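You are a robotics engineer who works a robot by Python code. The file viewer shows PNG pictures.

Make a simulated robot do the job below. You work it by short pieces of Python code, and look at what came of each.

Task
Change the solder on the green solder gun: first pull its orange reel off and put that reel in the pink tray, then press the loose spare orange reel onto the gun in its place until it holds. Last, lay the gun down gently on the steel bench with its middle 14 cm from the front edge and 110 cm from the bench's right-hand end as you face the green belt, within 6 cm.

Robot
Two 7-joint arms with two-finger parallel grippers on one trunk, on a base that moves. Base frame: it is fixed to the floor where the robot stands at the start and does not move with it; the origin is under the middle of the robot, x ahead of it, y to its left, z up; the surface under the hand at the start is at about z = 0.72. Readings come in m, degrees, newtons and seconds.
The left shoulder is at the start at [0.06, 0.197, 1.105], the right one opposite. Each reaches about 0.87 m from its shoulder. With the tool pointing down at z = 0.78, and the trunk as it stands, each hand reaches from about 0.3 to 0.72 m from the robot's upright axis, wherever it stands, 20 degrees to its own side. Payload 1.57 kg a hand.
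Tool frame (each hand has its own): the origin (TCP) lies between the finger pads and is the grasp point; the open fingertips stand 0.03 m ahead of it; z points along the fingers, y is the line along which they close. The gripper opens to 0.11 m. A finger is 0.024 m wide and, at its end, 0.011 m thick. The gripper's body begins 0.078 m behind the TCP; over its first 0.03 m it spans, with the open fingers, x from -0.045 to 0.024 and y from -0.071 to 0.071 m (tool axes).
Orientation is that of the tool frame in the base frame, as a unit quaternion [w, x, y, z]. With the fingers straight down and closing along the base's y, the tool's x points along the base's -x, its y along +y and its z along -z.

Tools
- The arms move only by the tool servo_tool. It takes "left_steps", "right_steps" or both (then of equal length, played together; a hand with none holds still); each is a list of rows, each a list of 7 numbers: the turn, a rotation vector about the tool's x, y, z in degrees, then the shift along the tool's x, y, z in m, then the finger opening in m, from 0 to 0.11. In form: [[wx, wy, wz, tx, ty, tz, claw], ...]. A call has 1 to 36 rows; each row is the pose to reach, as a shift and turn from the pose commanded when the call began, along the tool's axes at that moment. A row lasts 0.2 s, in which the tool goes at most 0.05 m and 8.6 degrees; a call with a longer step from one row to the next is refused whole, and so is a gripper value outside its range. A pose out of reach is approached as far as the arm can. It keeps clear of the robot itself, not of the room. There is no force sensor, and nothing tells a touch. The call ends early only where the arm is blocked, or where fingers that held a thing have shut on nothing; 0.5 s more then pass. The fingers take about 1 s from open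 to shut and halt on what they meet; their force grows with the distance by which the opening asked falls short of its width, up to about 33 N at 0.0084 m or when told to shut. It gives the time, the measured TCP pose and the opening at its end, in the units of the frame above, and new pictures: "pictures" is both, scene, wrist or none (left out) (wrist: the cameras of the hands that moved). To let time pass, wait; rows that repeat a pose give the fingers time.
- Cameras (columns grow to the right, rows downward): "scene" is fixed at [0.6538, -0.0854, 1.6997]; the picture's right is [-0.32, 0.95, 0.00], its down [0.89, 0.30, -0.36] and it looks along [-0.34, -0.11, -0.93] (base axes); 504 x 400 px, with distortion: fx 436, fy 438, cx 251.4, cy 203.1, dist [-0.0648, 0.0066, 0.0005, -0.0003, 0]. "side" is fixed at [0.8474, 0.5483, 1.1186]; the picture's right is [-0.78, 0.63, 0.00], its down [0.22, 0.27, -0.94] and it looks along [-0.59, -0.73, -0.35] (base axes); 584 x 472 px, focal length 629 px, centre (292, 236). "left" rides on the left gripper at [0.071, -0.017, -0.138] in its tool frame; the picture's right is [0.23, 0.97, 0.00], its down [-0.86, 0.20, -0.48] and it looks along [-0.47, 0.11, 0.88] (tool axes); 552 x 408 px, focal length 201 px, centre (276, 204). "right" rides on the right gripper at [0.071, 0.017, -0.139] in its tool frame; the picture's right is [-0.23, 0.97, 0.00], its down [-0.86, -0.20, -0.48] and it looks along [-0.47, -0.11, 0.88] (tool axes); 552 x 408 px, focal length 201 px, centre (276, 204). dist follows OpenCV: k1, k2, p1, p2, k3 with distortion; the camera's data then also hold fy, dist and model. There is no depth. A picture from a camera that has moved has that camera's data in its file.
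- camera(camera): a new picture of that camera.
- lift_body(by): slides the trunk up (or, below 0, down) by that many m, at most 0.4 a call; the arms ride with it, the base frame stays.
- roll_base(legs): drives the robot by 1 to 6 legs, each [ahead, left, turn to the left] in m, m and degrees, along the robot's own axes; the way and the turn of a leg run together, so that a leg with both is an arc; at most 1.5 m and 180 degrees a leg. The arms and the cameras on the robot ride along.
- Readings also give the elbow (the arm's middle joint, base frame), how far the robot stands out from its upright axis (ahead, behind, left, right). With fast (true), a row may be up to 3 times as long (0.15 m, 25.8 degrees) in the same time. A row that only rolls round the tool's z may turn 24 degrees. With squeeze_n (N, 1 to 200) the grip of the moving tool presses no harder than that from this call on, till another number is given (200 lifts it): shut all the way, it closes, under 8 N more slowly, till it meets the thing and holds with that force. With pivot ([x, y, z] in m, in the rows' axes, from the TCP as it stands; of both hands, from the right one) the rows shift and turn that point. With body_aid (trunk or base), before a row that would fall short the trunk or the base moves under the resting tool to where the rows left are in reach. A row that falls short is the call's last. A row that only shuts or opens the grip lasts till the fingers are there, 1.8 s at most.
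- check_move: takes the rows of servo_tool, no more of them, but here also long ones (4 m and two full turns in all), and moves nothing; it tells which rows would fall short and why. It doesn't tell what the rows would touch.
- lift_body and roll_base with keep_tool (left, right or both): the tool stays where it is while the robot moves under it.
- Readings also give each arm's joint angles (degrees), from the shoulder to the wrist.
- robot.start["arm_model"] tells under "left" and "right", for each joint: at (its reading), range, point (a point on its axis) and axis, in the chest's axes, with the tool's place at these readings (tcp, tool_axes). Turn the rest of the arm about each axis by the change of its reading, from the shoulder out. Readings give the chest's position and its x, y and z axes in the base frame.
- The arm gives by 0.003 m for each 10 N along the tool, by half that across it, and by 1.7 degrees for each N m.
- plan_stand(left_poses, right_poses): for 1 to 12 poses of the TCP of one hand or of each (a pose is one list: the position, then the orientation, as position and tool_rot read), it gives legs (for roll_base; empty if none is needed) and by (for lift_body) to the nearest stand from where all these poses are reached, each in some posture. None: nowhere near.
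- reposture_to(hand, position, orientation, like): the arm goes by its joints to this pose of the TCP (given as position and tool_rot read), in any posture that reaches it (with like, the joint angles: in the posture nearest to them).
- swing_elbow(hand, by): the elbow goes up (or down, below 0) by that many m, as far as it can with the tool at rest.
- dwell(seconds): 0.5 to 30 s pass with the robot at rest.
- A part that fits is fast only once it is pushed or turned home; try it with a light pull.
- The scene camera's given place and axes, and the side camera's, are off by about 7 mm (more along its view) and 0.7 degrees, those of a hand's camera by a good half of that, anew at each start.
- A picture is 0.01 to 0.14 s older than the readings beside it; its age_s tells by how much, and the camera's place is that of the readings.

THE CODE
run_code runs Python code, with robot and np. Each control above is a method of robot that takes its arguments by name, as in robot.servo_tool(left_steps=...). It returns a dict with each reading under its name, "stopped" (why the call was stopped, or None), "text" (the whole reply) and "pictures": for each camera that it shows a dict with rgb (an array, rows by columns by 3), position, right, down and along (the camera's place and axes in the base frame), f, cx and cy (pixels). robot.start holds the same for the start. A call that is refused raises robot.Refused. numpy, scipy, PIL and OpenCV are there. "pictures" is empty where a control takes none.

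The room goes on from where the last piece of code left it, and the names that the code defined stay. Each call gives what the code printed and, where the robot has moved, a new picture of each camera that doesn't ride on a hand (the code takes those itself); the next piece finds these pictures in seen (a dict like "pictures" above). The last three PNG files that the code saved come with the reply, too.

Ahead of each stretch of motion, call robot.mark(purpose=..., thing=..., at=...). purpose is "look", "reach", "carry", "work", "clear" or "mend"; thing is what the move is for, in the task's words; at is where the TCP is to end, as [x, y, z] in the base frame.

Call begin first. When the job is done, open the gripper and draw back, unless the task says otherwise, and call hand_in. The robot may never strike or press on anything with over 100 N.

Request:
begin()

```text
The code runs in /workdir/runs/start0.
time_s: 0.0
left_position: [0.4448, -0.0383, 1.0401]
left_tool_rot: [0.001, 0.0, 1.0, -0.001]
left_width: 0.1101
left_joint angles: [-27.7, 27.5, 4.0, 86.5, -1.6, 66.9, 31.9]
left_elbow: [0.2157, 0.1124, 1.3628]
right_position: [0.3759, -0.3513, 0.9918]
right_tool_rot: [0.001, 0.001, 1.0, 0.001]
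right_width: 0.1098
right_joint angles: [21.8, 14.9, -3.9, 115.5, 1.0, 50.5, -26.2]
right_elbow: [0.1656, -0.2402, 1.3974]
trunk travel left (down, up): [-0.6, 0.39]
robot x, y, heading: [0.001, -0.0006, -0.2]
stands out: [0.495, 0.296, 0.291, 0.423]
chest position: [-0.0183, 0.0037, 1.1089]
chest axes: [[0.9999, 0.0003, 0.0169], [-0.0002, 1.0, -0.0035], [-0.0169, 0.0035, 0.9999]]
at 0 s; pictures: scene, side
```

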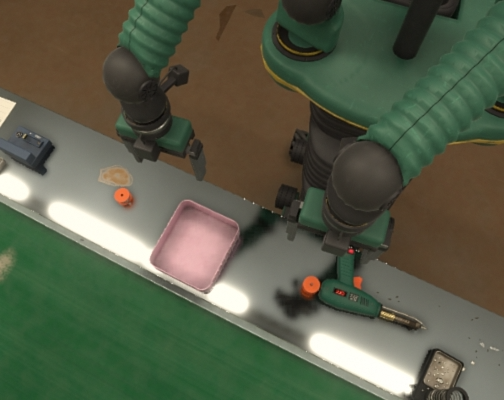

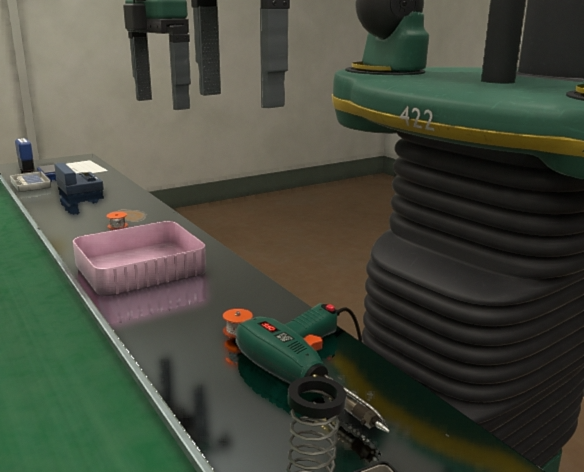

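```python
from PIL import Image
import cv2
print(robot.start.keys())
print(robot.start['text'])
P={}
for c in ['scene','side','left','right']:
    r=robot.camera(camera=c)
    P[c]=r['pictures'][c]
    print(c,{k:v for k,v in P[c].items() if k!='rgb'})
def save(name,rgb,box=None,s=3):
    im=Image.fromarray(np.asarray(rgb).astype(np.uint8))
    if box: im=im.crop(box)
    im=im.resize((int(im.width*s),int(im.height*s)),Image.BICUBIC)
    im.save(name)
save('a.png',P['scene']['rgb'],s=2.5)
save('b.png',P['left']['rgb'],s=2.5)
save('c.png',P['right']['rgb'],s=2.5)
print(robot.start['arm_model'])
```

```text
dict_keys(['stopped', 'text', 'time_s', 'left_position', 'left_tool_rot', 'left_width', 'left_joint angles', 'left_elbow', 'right_position', 'right_tool_rot', 'right_width', 'right_joint angles', 'right_elbow', 'trunk travel left (down, up)', 'robot x, y, heading', 'stands out', 'chest position', 'chest axes', 'pictures', 'arm_model'])
time_s: 0.0
left_position: [0.4448, -0.0383, 1.0401]
left_tool_rot: [0.001, 0.0, 1.0, -0.001]
left_width: 0.1101
left_joint angles: [-27.7, 27.5, 4.0, 86.5, -1.6, 66.9, 31.9]
left_elbow: [0.2157, 0.1124, 1.3628]
right_position: [0.3759, -0.3513, 0.9918]
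right_tool_rot: [0.001, 0.001, 1.0, 0.001]
right_width: 0.1098
right_joint angles: [21.8, 14.9, -3.9, 115.5, 1.0, 50.5, -26.2]
right_elbow: [0.1656, -0.2402, 1.3974]
trunk travel left (down, up): [-0.6, 0.39]
robot x, y, heading: [0.001, -0.0006, -0.2]
stands out: [0.495, 0.296, 0.291, 0.423]
chest position: [-0.0183, 0.0037, 1.1089]
chest axes: [[0.9999, 0.0003, 0.0169], [-0.0002, 1.0, -0.0035], [-0.0169, 0.0035, 0.9999]]
scene {'position': array([ 0.6538, -0.0854,  1.6997]), 'right': array([-0.3157,  0.9489,  0.    ]), 'down': array([ 0.8868,  0.2951, -0.3557]), 'along': array([-0.3375, -0.1123, -0.9346]), 'f': 436.0, 'cx': 251.4, 'cy': 203.1, 'fy': 438.0, 'dist': array([-0.0648,  0.0066,  0.0005, -0.0003,  0.    ]), 'model': 'radial', 'age_s': 0.069}
side {'position': array([0.8474, 0.5483, 1.1186]), 'right': array([-0.7752,  0.6317,  0.    ]), 'down': array([ 0.2218,  0.2722, -0.9363]), 'along': array([-0.5915, -0.7258, -0.3511]), 'f': 629.1, 'cx': 292.0, 'cy': 236.0, 'age_s': 0.091}
left {'position': array([ 0.3737, -0.0551,  1.1771]), 'right': array([-0.2273,  0.9738, -0.001 ]), 'down': array([0.8542, 0.1999, 0.48  ]), 'along': array([ 0.4676,  0.1082, -0.8773]), 'f': 200.6, 'cx': 276.0, 'cy': 204.0, 'age_s': 0.027}
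right {'position': array([ 0.3051, -0.3341,  1.1298]), 'right': array([ 0.2273,  0.9738, -0.0012]), 'down': array([ 0.8543, -0.1987,  0.4804]), 'along': array([ 0.4675, -0.1102, -0.8771]), 'f': 200.6, 'cx': 276.0, 'cy': 204.0, 'age_s': 0.047}
{'left': {'at': [-27.67, 27.53, 4.02, 86.49, -1.64, 66.86, 31.91], 'range': [[-129.0, 129.0], [-18.0, 155.0], [-147.0, 147.0], [2.0, 147.0], [-164.0, 164.0], [-115.0, 115.0], [-172.0, 172.0]], 'point': [[0.0769, 0.1937, -0.1041], [0.0786, 0.1933, -0.0041], [0.1182, 0.1731, 0.0778], [0.2368, 0.109, 0.252], [0.3262, 0.0544, 0.2426], [0.4877, -0.0474, 0.1541], [0.4854, -0.047, 0.0841]], 'axis': [[0.0169, -0.0035, 0.9999], [0.4644, 0.8856, -0.0048], [-0.4243, 0.2177, -0.879], [0.5177, 0.8547, -0.0382], [-0.7675, 0.4837, 0.4207], [0.5283, 0.8489, -0.0122], [0.0323, -0.0057, 0.9995]], 'slides': [False, False, False, False, False, False, False], 'tcp': [0.4798, -0.046, -0.0888], 'tool_axes': [[-0.9995, -0.0001, 0.0323], [0.0001, 1.0, 0.0057], [-0.0323, 0.0057, -0.9995]]}, 'right': {'at': [21.82, 14.85, -3.88, 115.54, 1.01, 50.51, -26.23], 'range': [[-129.0, 129.0], [-18.0, 155.0], [-147.0, 147.0], [2.0, 147.0], [-164.0, 164.0], [-115.0, 115.0], [-172.0, 172.0]], 'point': [[0.0769, -0.2007, -0.1055], [0.0786, -0.201, -0.0055], [0.1023, -0.2102, 0.0842], [0.1883, -0.2466, 0.2837], [0.2762, -0.2895, 0.245], [0.4175, -0.3603, 0.1061], [0.4152, -0.3599, 0.0362]], 'axis': [[-0.0169, 0.0035, -0.9999], [0.3717, 0.9284, -0.003], [0.2542, -0.0986, 0.9621], [0.4312, 0.902, -0.0215], [0.6715, -0.3367, -0.6601], [0.4417, 0.8971, -0.0083], [-0.0322, 0.0066, -0.9995]], 'slides': [False, False, False, False, False, False, False], 'tcp': [0.4096, -0.3587, -0.1367], 'tool_axes': [[-0.9995, -0.0002, 0.0322], [0.0, 1.0, 0.0066], [-0.0322, 0.0066, -0.9995]]}}
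at 0 s; pictures: a.png, b.png, c.png
```

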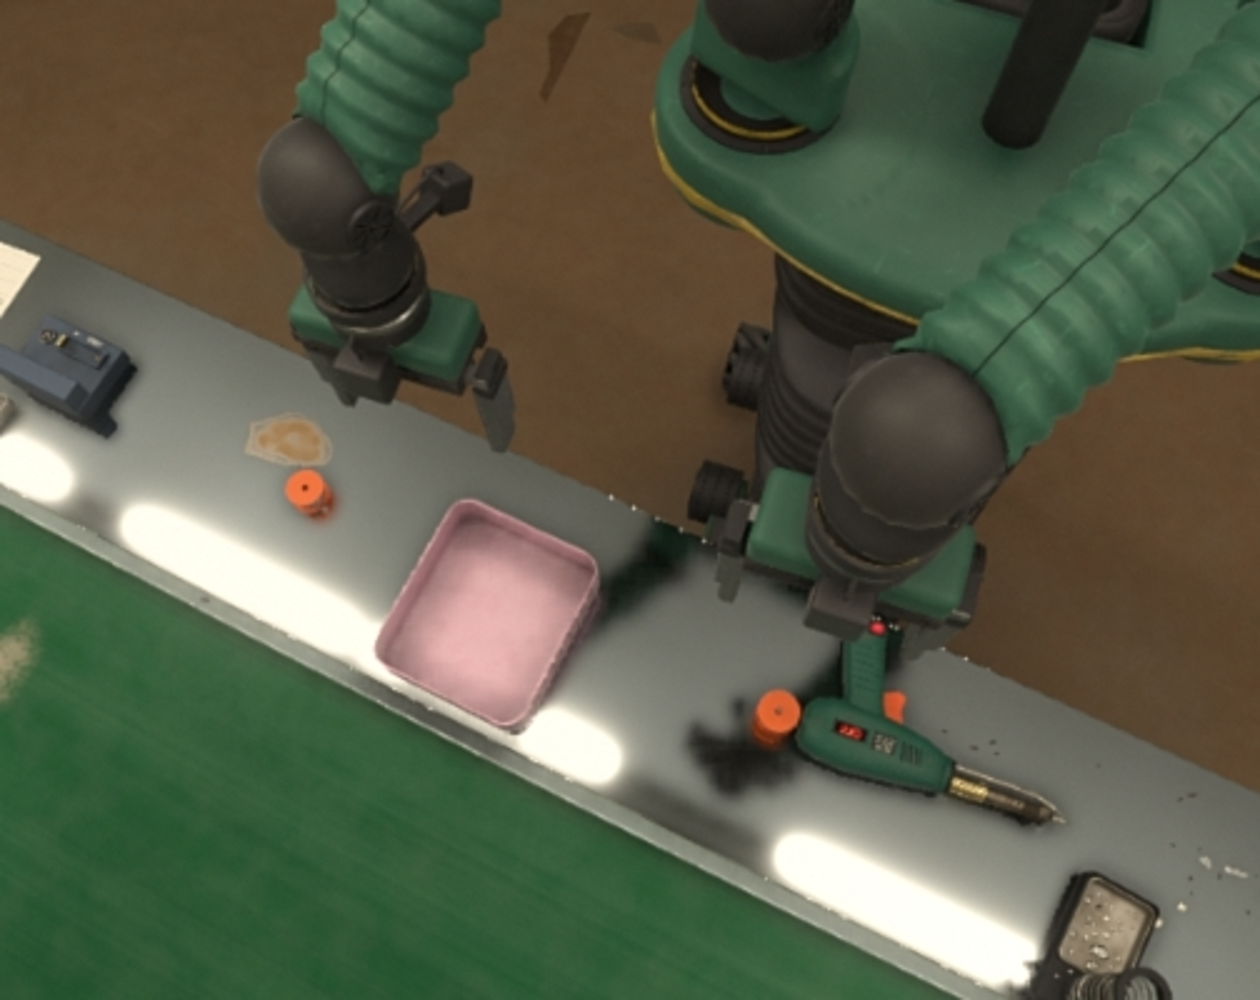

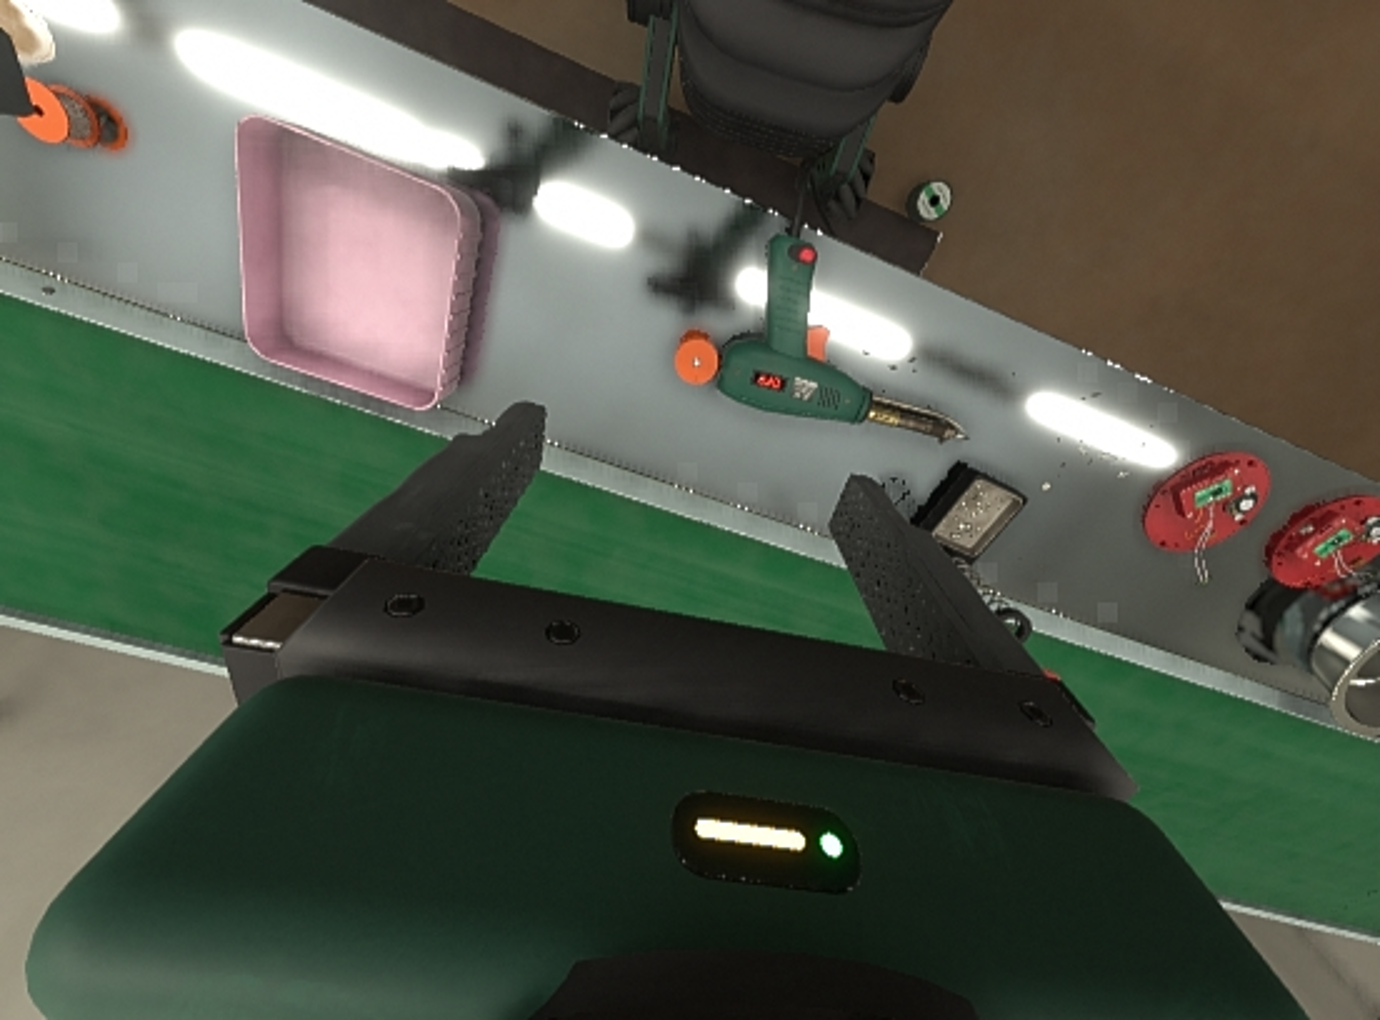

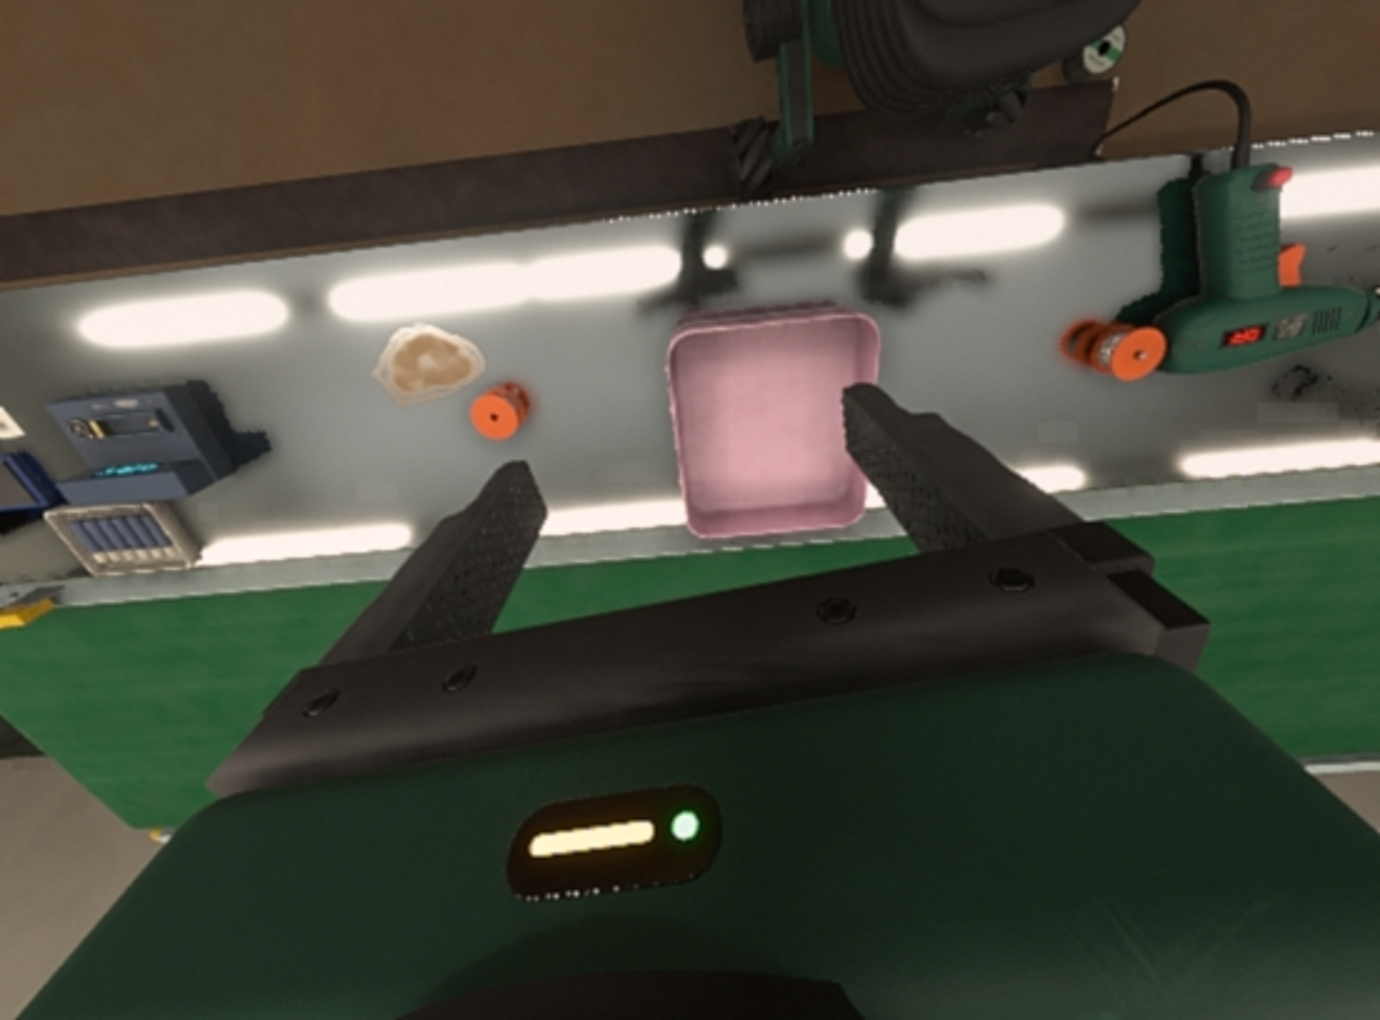

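```python
save('a.png',P['side']['rgb'],box=(200,280,420,472),s=6)
save('b.png',P['side']['rgb'],box=(0,120,220,310),s=6)
save('c.png',P['right']['rgb'],box=(400,20,552,180),s=8)
```

```text
at 0 s; pictures: a.png, b.png, c.png
```

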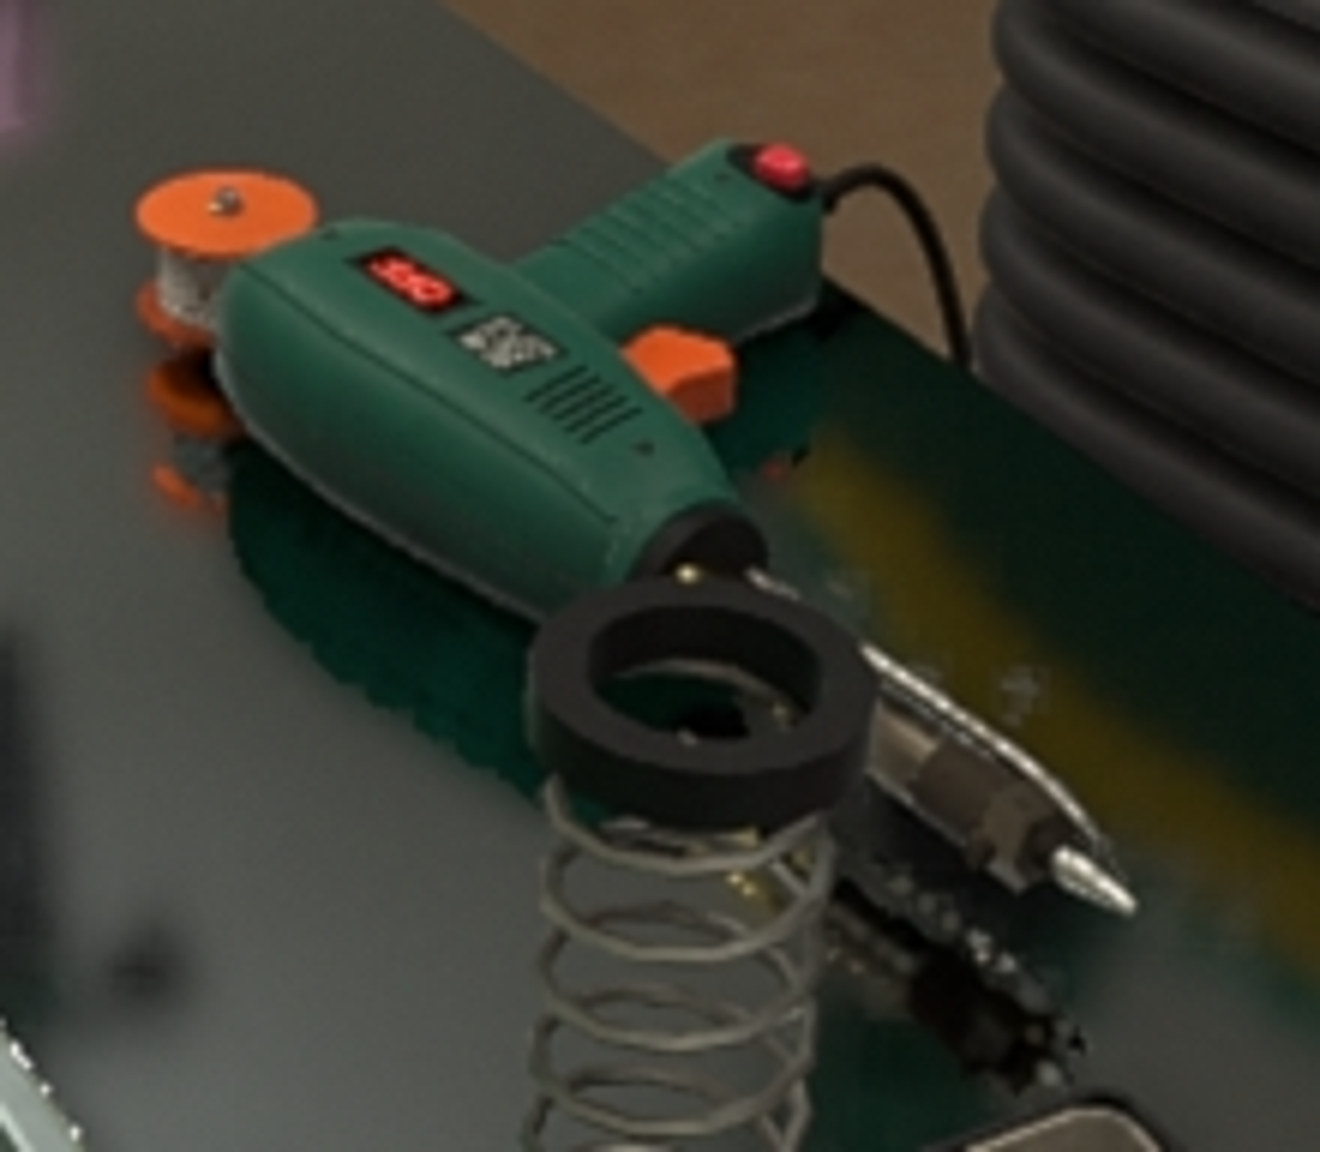

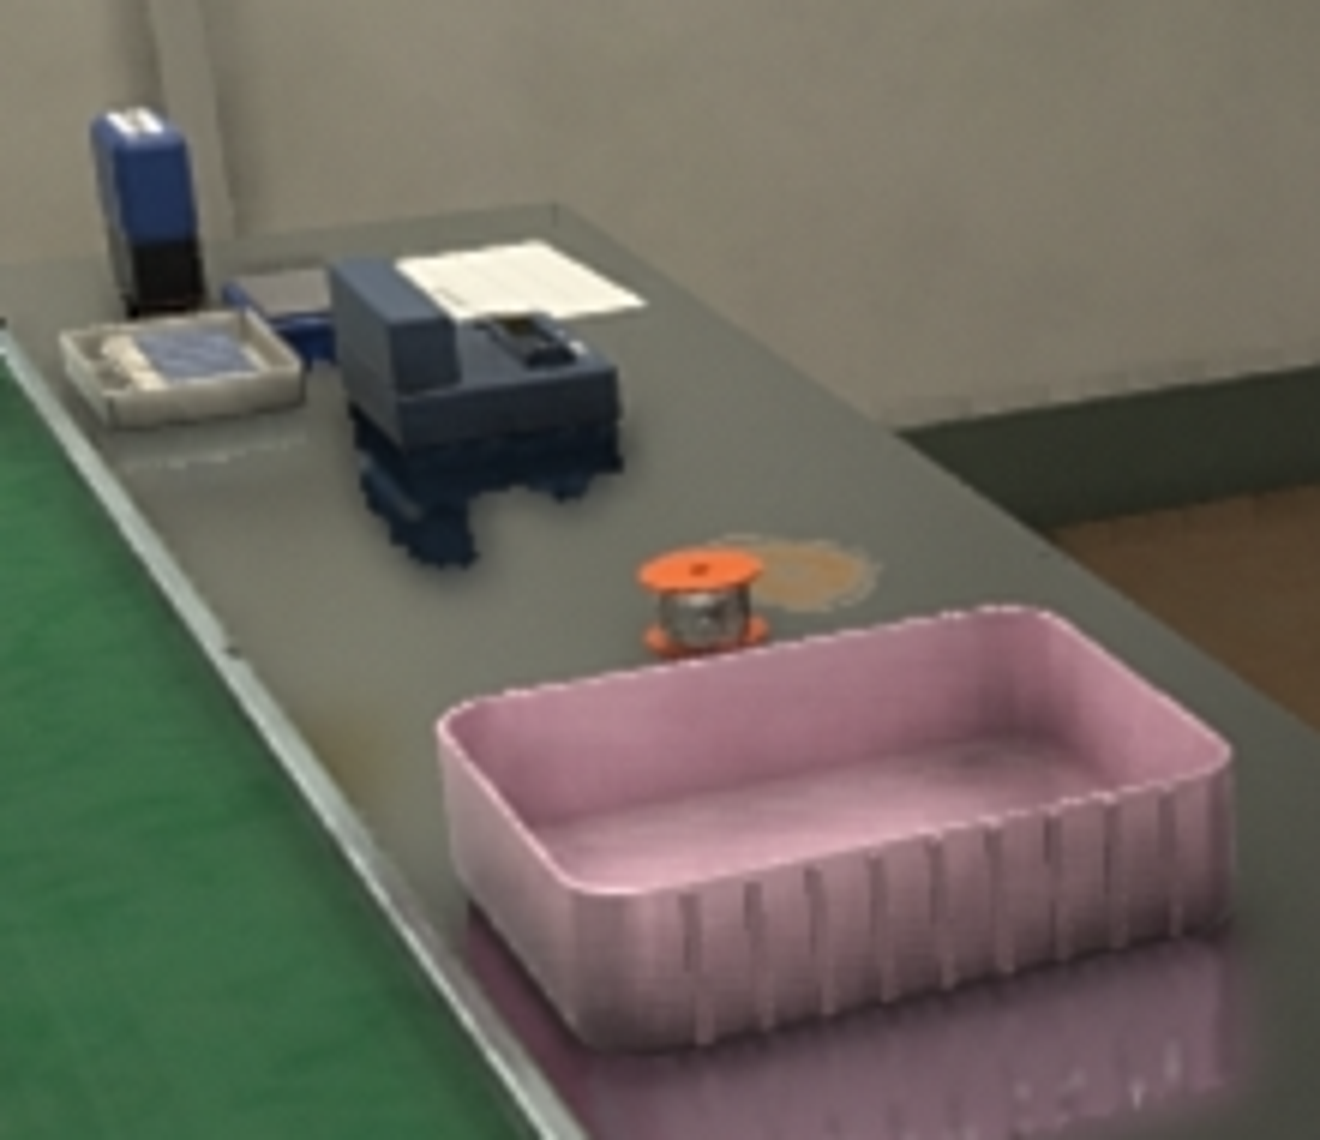

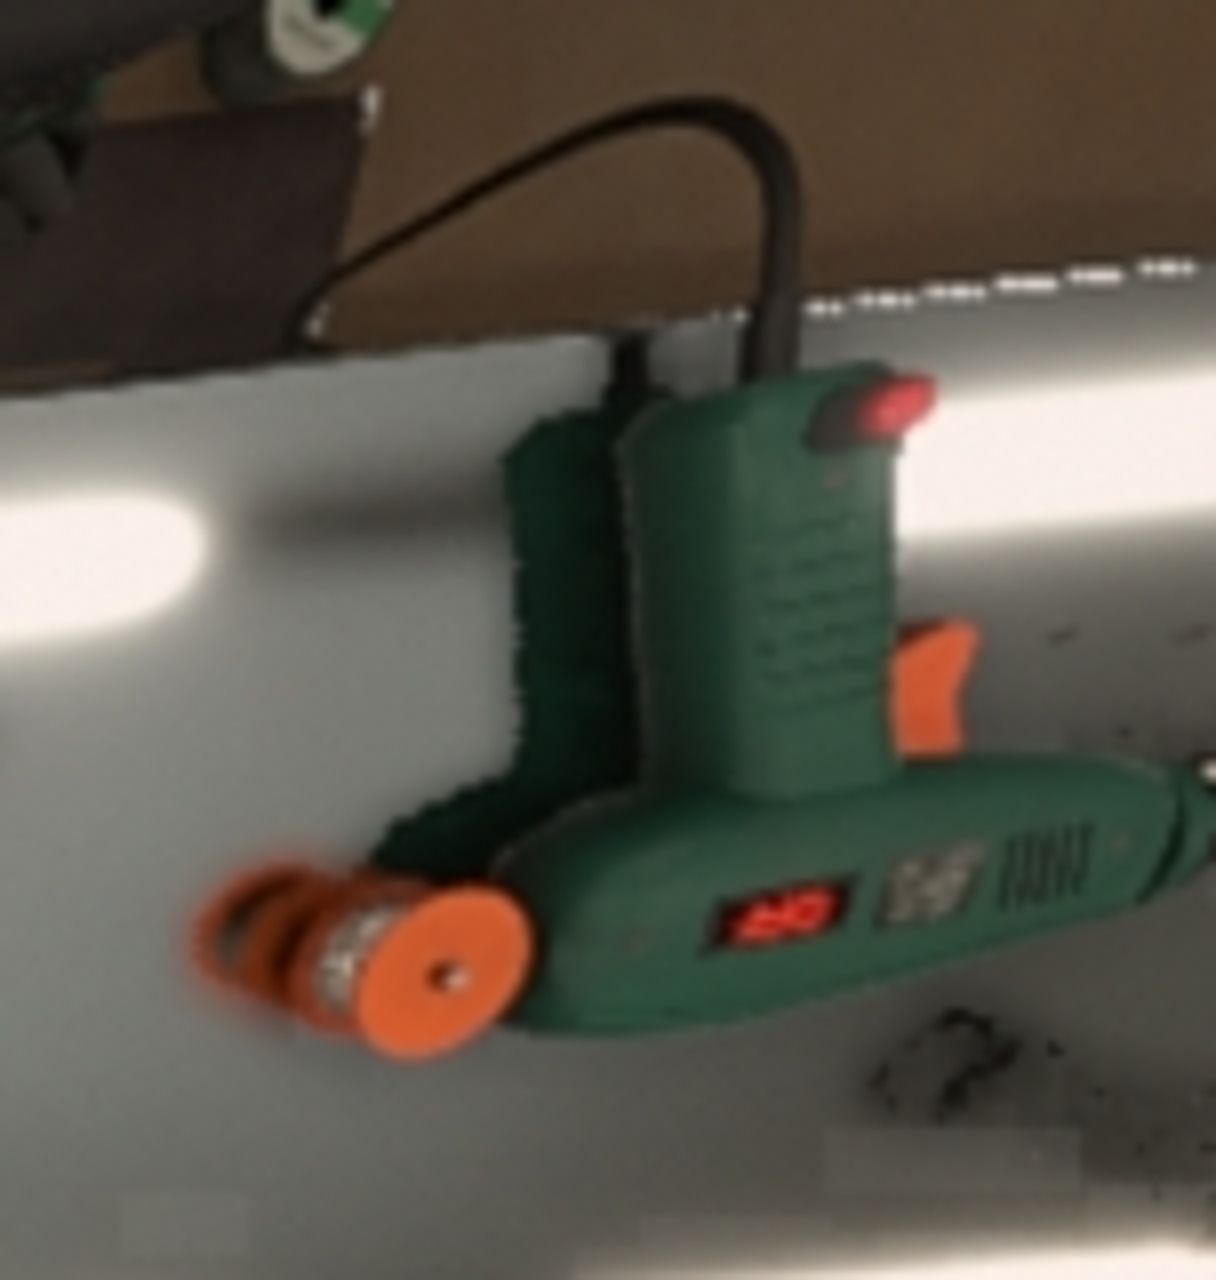

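```python
from scipy.spatial.transform import Rotation as Rot
from scipy.optimize import least_squares
def ray(p,u,v):
    fx=p['f'];fy=p.get('fy',fx)
    if 'dist' in p:
        K=np.array([[fx,0,p['cx']],[0,fy,p['cy']],[0,0,1]])
        x,y=cv2.undistortPoints(np.array([[[u,v]]],float),K,np.array(p['dist']))[0,0]
    else: x,y=(u-p['cx'])/fx,(v-p['cy'])/fy
    d=np.array(p['along'])+x*np.array(p['right'])+y*np.array(p['down'])
    return np.array(p['position']),d/np.linalg.norm(d)
def proj(p,X):
    d=np.array(X,float)-p['position']
    z=d@p['along'];x=d@p['right']/z;y=d@p['down']/z
    if 'dist' in p:
        k1,k2,p1,p2,k3=p['dist'];r2=x*x+y*y;k=1+k1*r2+k2*r2**2+k3*r2**3
        x,y=x*k+2*p1*x*y+p2*(r2+2*x*x),y*k+p1*(r2+2*y*y)+2*p2*x*y
    return np.stack([p['cx']+p['f']*x,p['cy']+p.get('fy',p['f'])*y],-1)
def onz(p,u,v,z):
    o,d=ray(p,u,v);return o+d*(z-o[2])/d[2]
def tri(obs):
    A=np.zeros((3,3));b=np.zeros(3)
    for p,u,v in obs:
        o,d=ray(p,u,v);M=np.eye(3)-np.outer(d,d);A+=M;b+=M@o
    X=np.linalg.solve(A,b)
    return X,[np.round(proj(p,X)-[u,v],1) for p,u,v in obs]
np.set_printoptions(precision=4,suppress=True)
def grid(name,rgb,box,s=8,step=10,pts=None):
    from PIL import ImageDraw
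    im=Image.fromarray(np.asarray(rgb).astype(np.uint8)).crop(box)
    im=im.resize((int(im.width*s),int(im.height*s)),Image.BICUBIC)
    d=ImageDraw.Draw(im)
    for x in range((box[0]//step+1)*step,box[2],step):
        X=(x-box[0]+.5)*s; d.line([(X,0),(X,8)],fill=(255,255,0)); d.text((X+2,8),str(x),fill=(255,255,0))
        for y in range((box[1]//step+1)*step,box[3],step):
            Y=(y-box[1]+.5)*s; d.point([(X,Y),(X+1,Y),(X,Y+1),(X-1,Y),(X,Y-1)],fill=(0,255,255))
    for y in range((box[1]//step+1)*step,box[3],step):
        Y=(y-box[1]+.5)*s; d.line([(0,Y),(8,Y)],fill=(255,255,0)); d.text((10,Y-4),str(y),fill=(255,255,0))
    if pts is not None:
        for u,v in pts:
            X=(u-box[0]+.5)*s;Y=(v-box[1]+.5)*s
            d.ellipse([X-1.5,Y-1.5,X+1.5,Y+1.5],fill=(0,0,255))
    im.save(name)
grid('a.png',P['scene']['rgb'],(285,230,440,345),s=8)
grid('b.png',P['left']['rgb'],(255,75,400,190),s=9)
grid('c.png',P['side']['rgb'],(210,290,400,445),s=7)
```

```text
at 0 s; pictures: a.png, b.png, c.png
```

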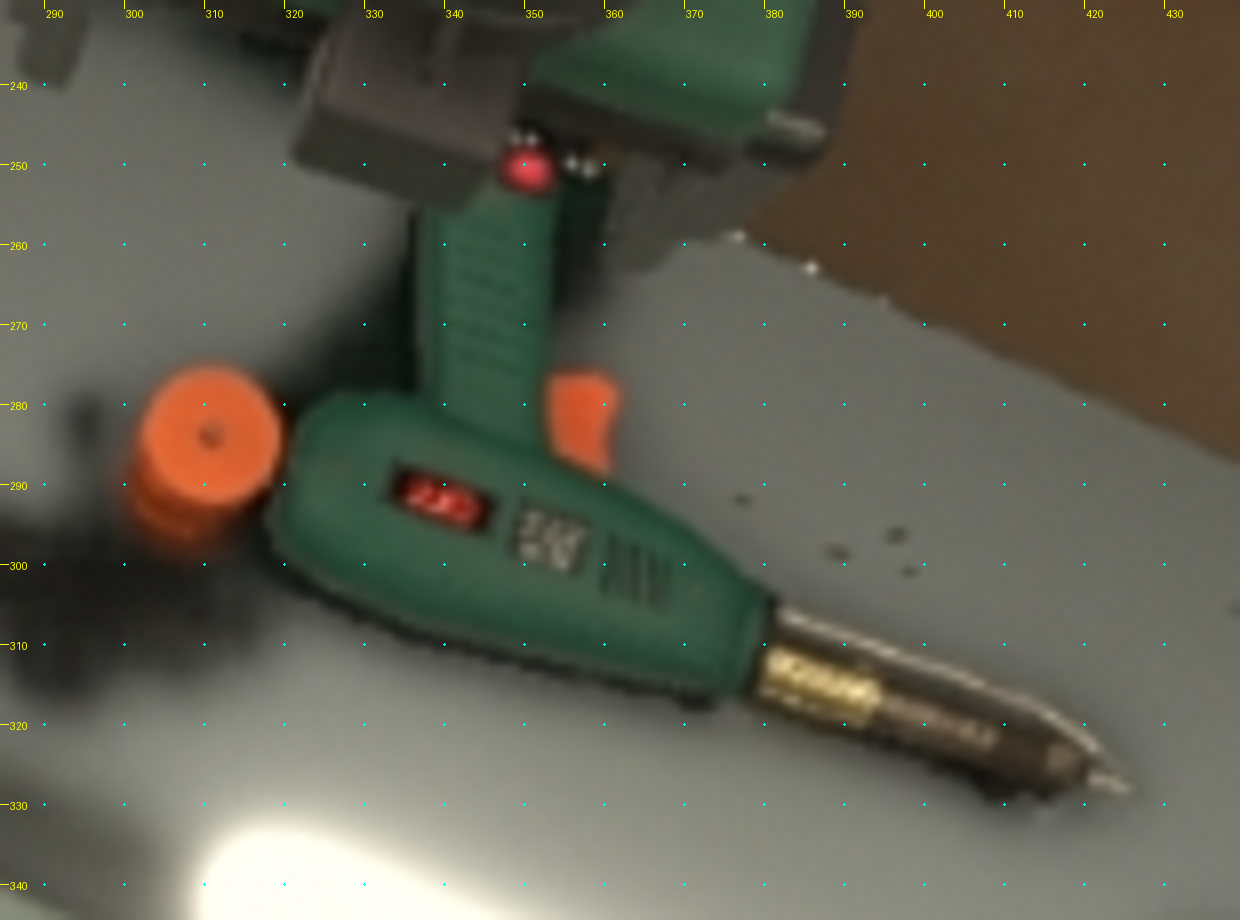

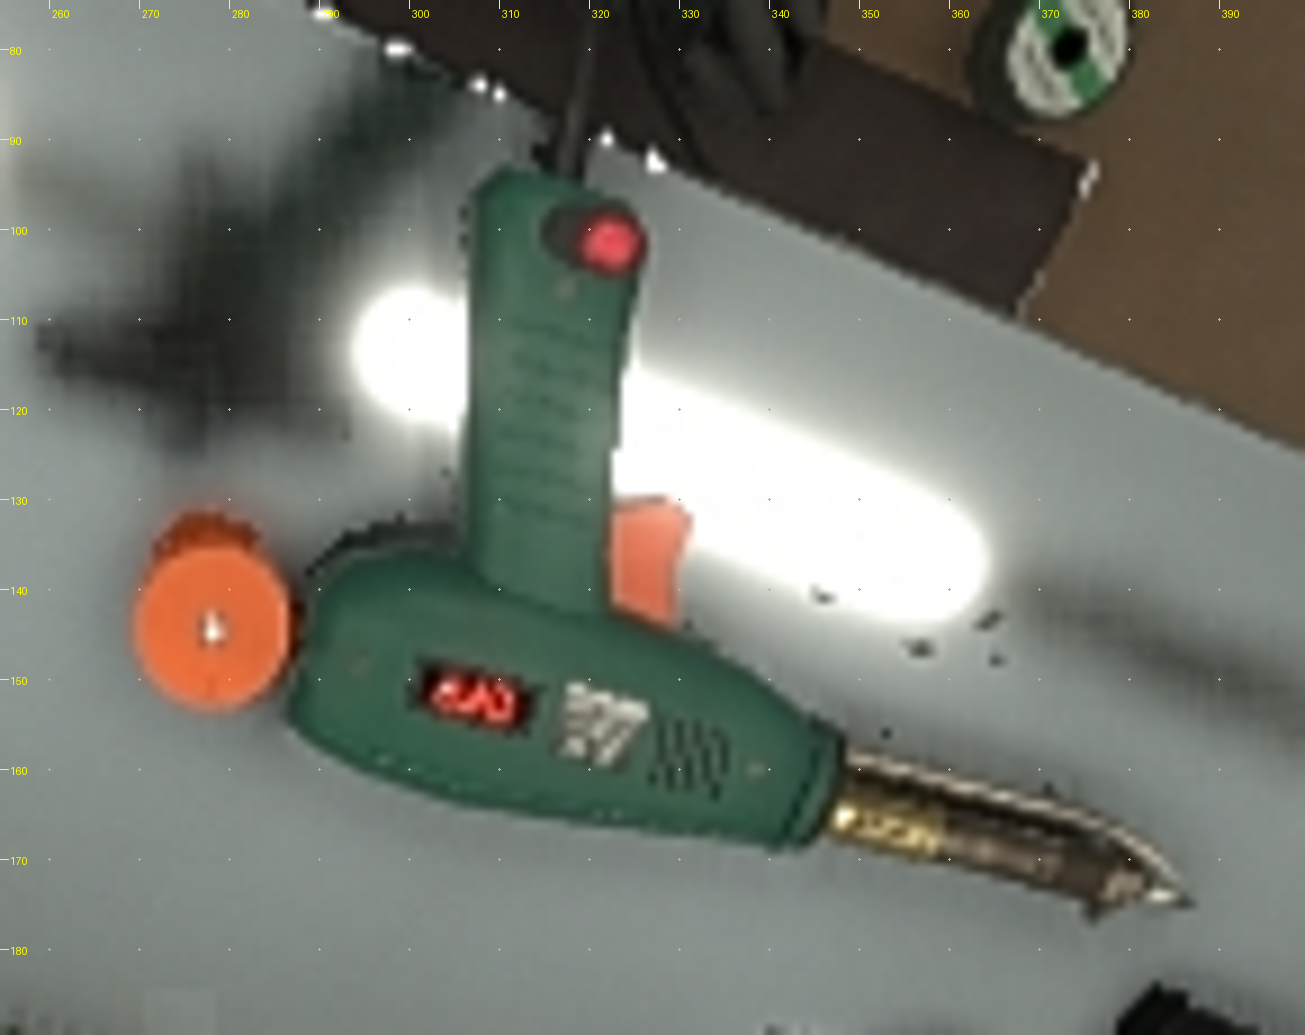

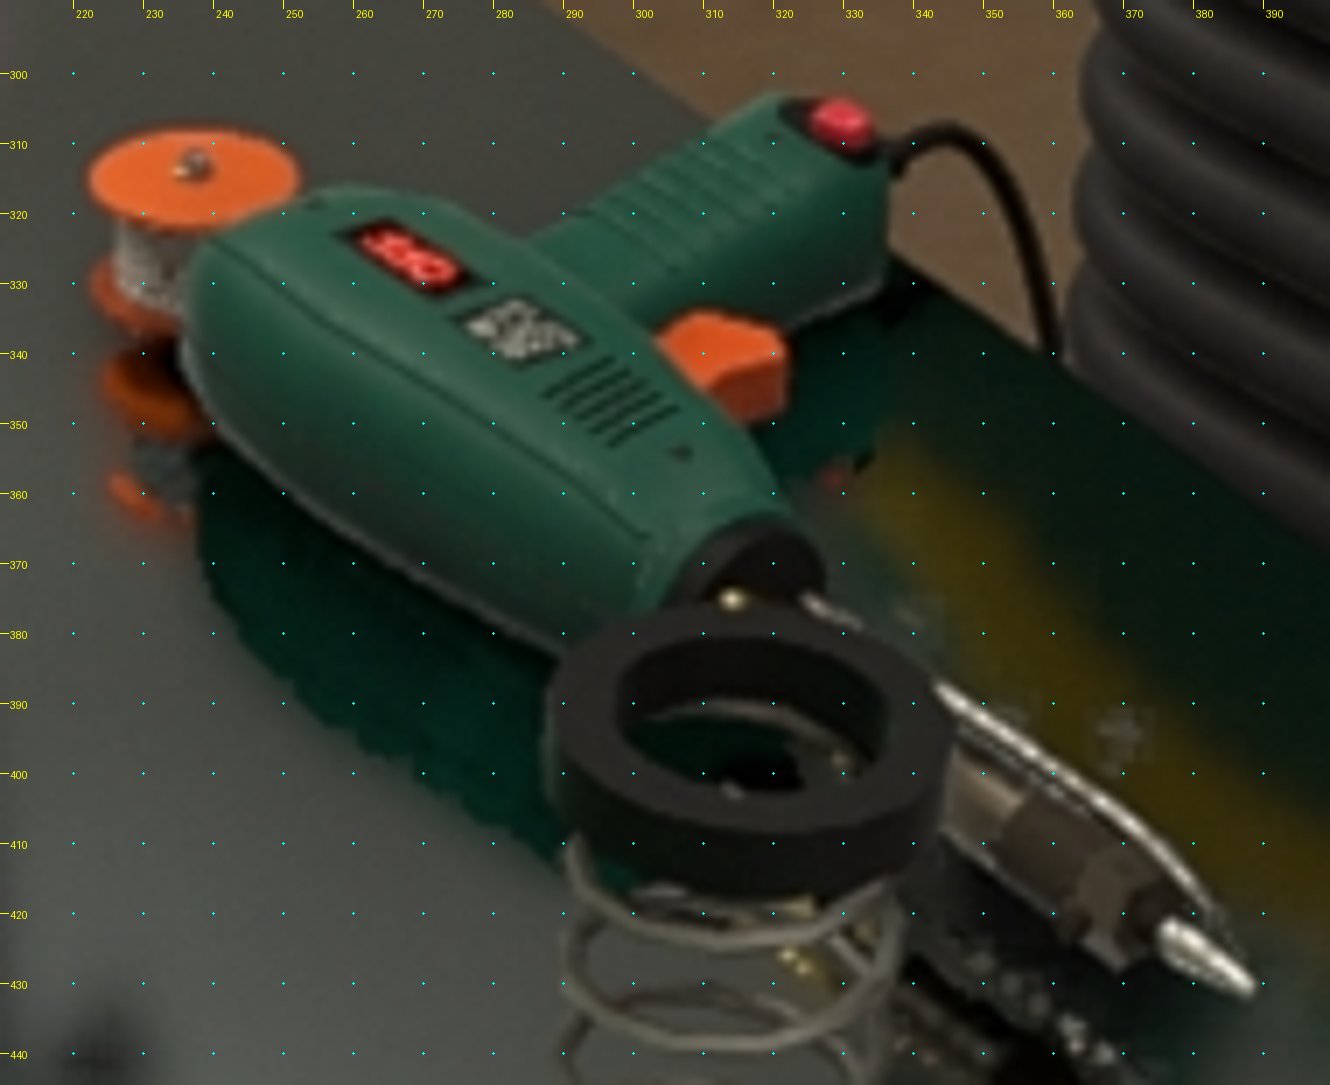

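```python
S,D,L,R=P['scene'],P['side'],P['left'],P['right']
print('reel',tri([(S,310.9,283.8),(D,237.4,315),(L,278,144),(R,455.2,141)]))
print('button',tri([(S,350.4,250.4),(D,329.7,306.6),(L,322.3,101.5),(R,511.8,70)]))
print('disp',tri([(S,339.7,292.1),(D,268.2,326.2),(L,307.1,152.2),(R,497,134)]))
print('qr',tri([(S,353.2,296.8),(D,283.7,336.7),(L,321.4,155),(R,516,130)]))
print('tip',tri([(S,426,328.2),(D,389,431.5),(L,387.3,174.8)]))
print('spare',tri([(S,122,195),(D,116.3,214.5),(R,197.3,166.3)]))
print('corner', onz(D,92,153.5,.72), onz(D,0,164,.72), onz(D,39,159.5,.72))
grid('a.png',P['right']['rgb'],(0,100,230,260),s=6)
grid('b.png',P['scene']['rgb'],(90,150,260,310),s=7)
grid('c.png',P['left']['rgb'],(0,0,210,180),s=6)
```

```text
reel (array([ 0.4563, -0.0277,  0.7538]), [array([-5.6,  1.8]), array([5.5, 0.3]), array([ 2. , -1.8]), array([3. , 1.5])])
button (array([0.3595, 0.0344, 0.7583]), [array([-6.1,  2.1]), array([5.1, 0.6]), array([ 2.9, -3.2]), array([4.2, 1.5])])
disp (array([0.4562, 0.0343, 0.7639]), [array([-6. ,  1.7]), array([5.3, 0.8]), array([ 2.4, -1.9]), array([3.9, 1.5])])
qr (array([0.4564, 0.0646, 0.7634]), [array([-5.9,  1.5]), array([6.1, 0.9]), array([ 2.1, -1.3]), array([3.7, 1.4])])
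tip (array([0.4699, 0.2346, 0.7461]), [array([-5.4,  2.1]), array([ 5.1, -1.3]), array([ 3.8, -0.3])])
spare (array([ 0.3933, -0.5074,  0.7474]), [array([-5.1,  1. ]), array([ 5.7, -0.4]), array([3.5, 0.2])])
corner [ 0.1942 -1.1318  0.72  ] [ 0.4273 -1.1677  0.72  ] [ 0.3321 -1.1536  0.72  ]
at 0 s; pictures: a.png, b.png, c.png
```

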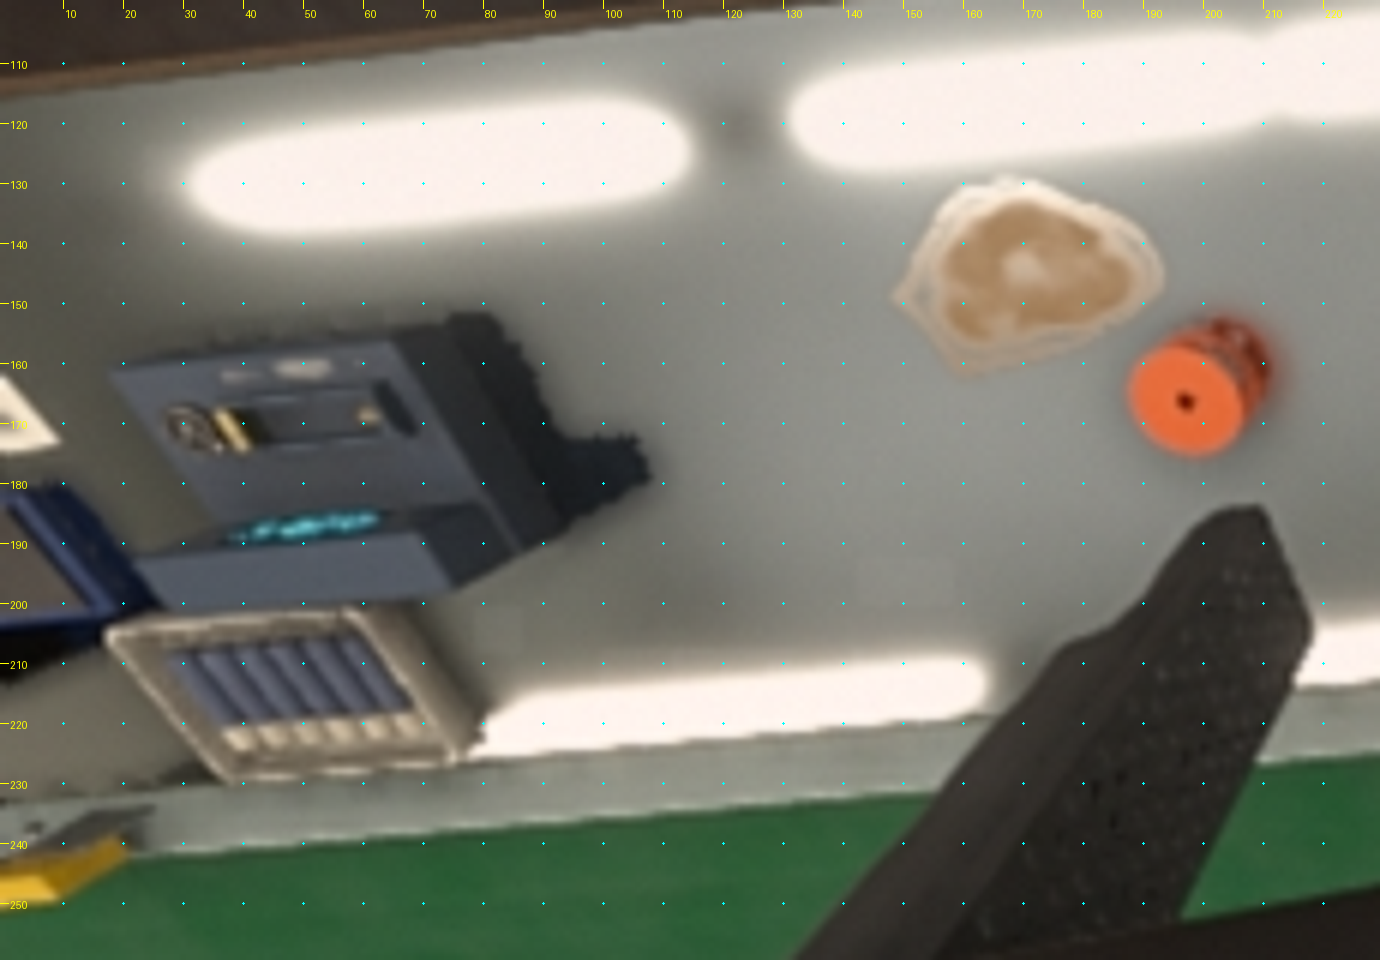

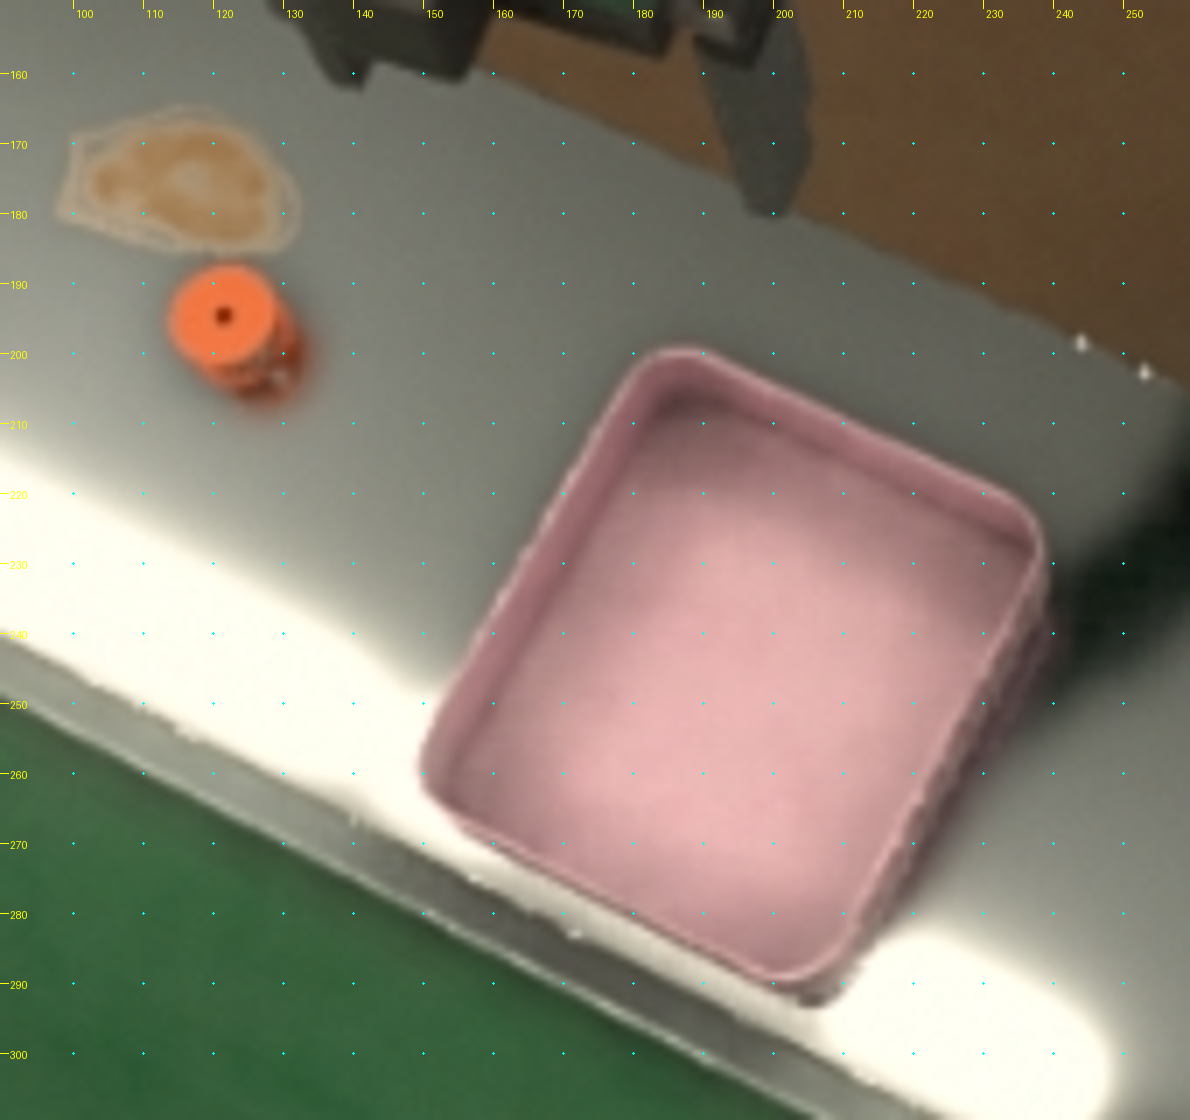

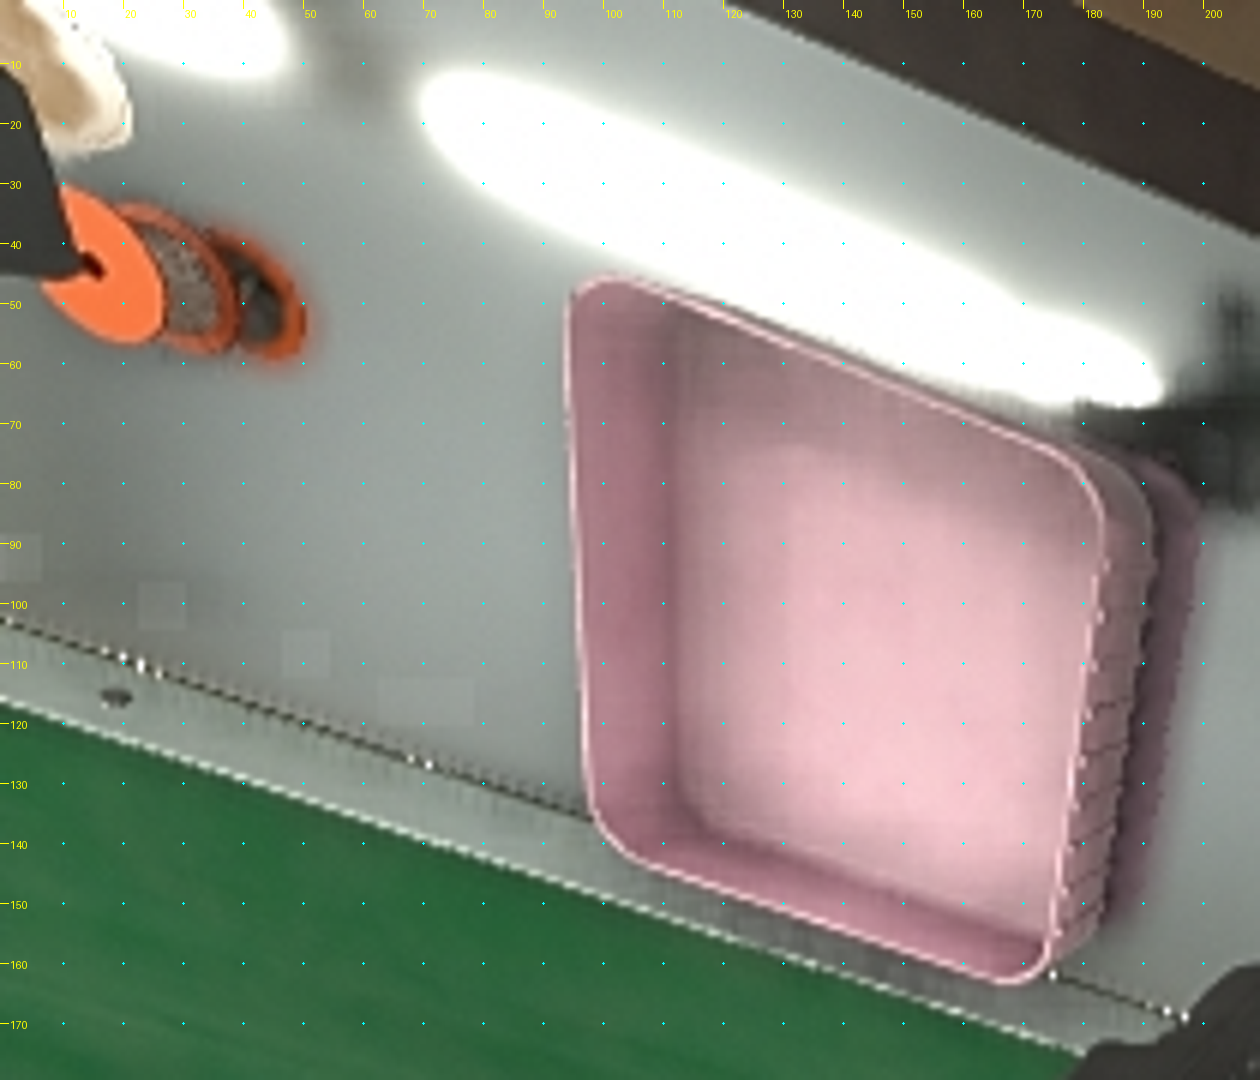

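```python
def q2R(q): return Rot.from_quat([q[1],q[2],q[3],q[0]]).as_matrix()
def R2q(M):
    q=Rot.from_matrix(M).as_quat();return [q[3],q[0],q[1],q[2]]
st=robot.start
def tips(r,h):
    p=np.array(r[h+'_position']);M=q2R(r[h+'_tool_rot']);w=r[h+'_width']/2
    return np.array([p+M@np.array([sx*.012,sy*(w+t),.03]) for sy in(-1,1) for t in (0,.011) for sx in(-1,1)])
TL,TR=tips(st,'left'),tips(st,'right')
grid('a.png',D['rgb'],(115,10,305,125),s=7,pts=proj(D,np.vstack([TL,TR])))
grid('b.png',L['rgb'],(150,140,400,270),s=5,pts=proj(L,TL))
grid('c.png',R['rgb'],(150,130,400,260),s=5,pts=proj(R,TR))
print(proj(D,np.vstack([TL,TR])),proj(L,TL),proj(R,TR),proj(S,np.vstack([TL,TR])))
```

```text
[[204.1411  99.1602]
 [221.4344  97.3236]
 [199.1994  98.0762]
 [216.4032  96.2793]
 [260.2348 111.4645]
 [278.3997 109.1474]
 [266.5997 112.8607]
 [284.8469 110.4856]
 [139.7978 103.449 ]
 [153.2248 102.0628]
 [136.74   102.6581]
 [150.1054 101.2934]
 [173.1754 112.0816]
 [187.2308 110.451 ]
 [176.8347 113.028 ]
 [190.9542 111.3695]] [[213.9351 185.4845]
 [216.2911 160.0415]
 [201.575  182.9202]
 [203.129  157.1249]
 [329.1235 209.3824]
 [338.3966 187.0988]
 [339.8438 211.6065]
 [349.7097 189.6057]] [[223.1095 208.4081]
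 [213.9424 186.1512]
 [212.4314 210.5956]
 [202.6765 188.6193]
 [337.5565 184.9621]
 [335.2334 159.5794]
 [349.8733 182.4388]
 [348.3462 156.7067]] [[284.7978 245.0543]
 [289.0118 231.6572]
 [278.3693 242.9928]
 [282.6484 229.6385]
 [350.052  265.9329]
 [353.5881 252.1211]
 [356.6498 268.0391]
 [360.1161 254.1875]
 [134.1447 166.7801]
 [139.3108 155.8916]
 [128.8435 165.1179]
 [134.0504 154.2671]
 [188.3365 183.7765]
 [193.0627 172.5107]
 [193.8886 185.5183]
 [198.5676 174.2147]]
at 0 s; pictures: a.png, b.png, c.png
```

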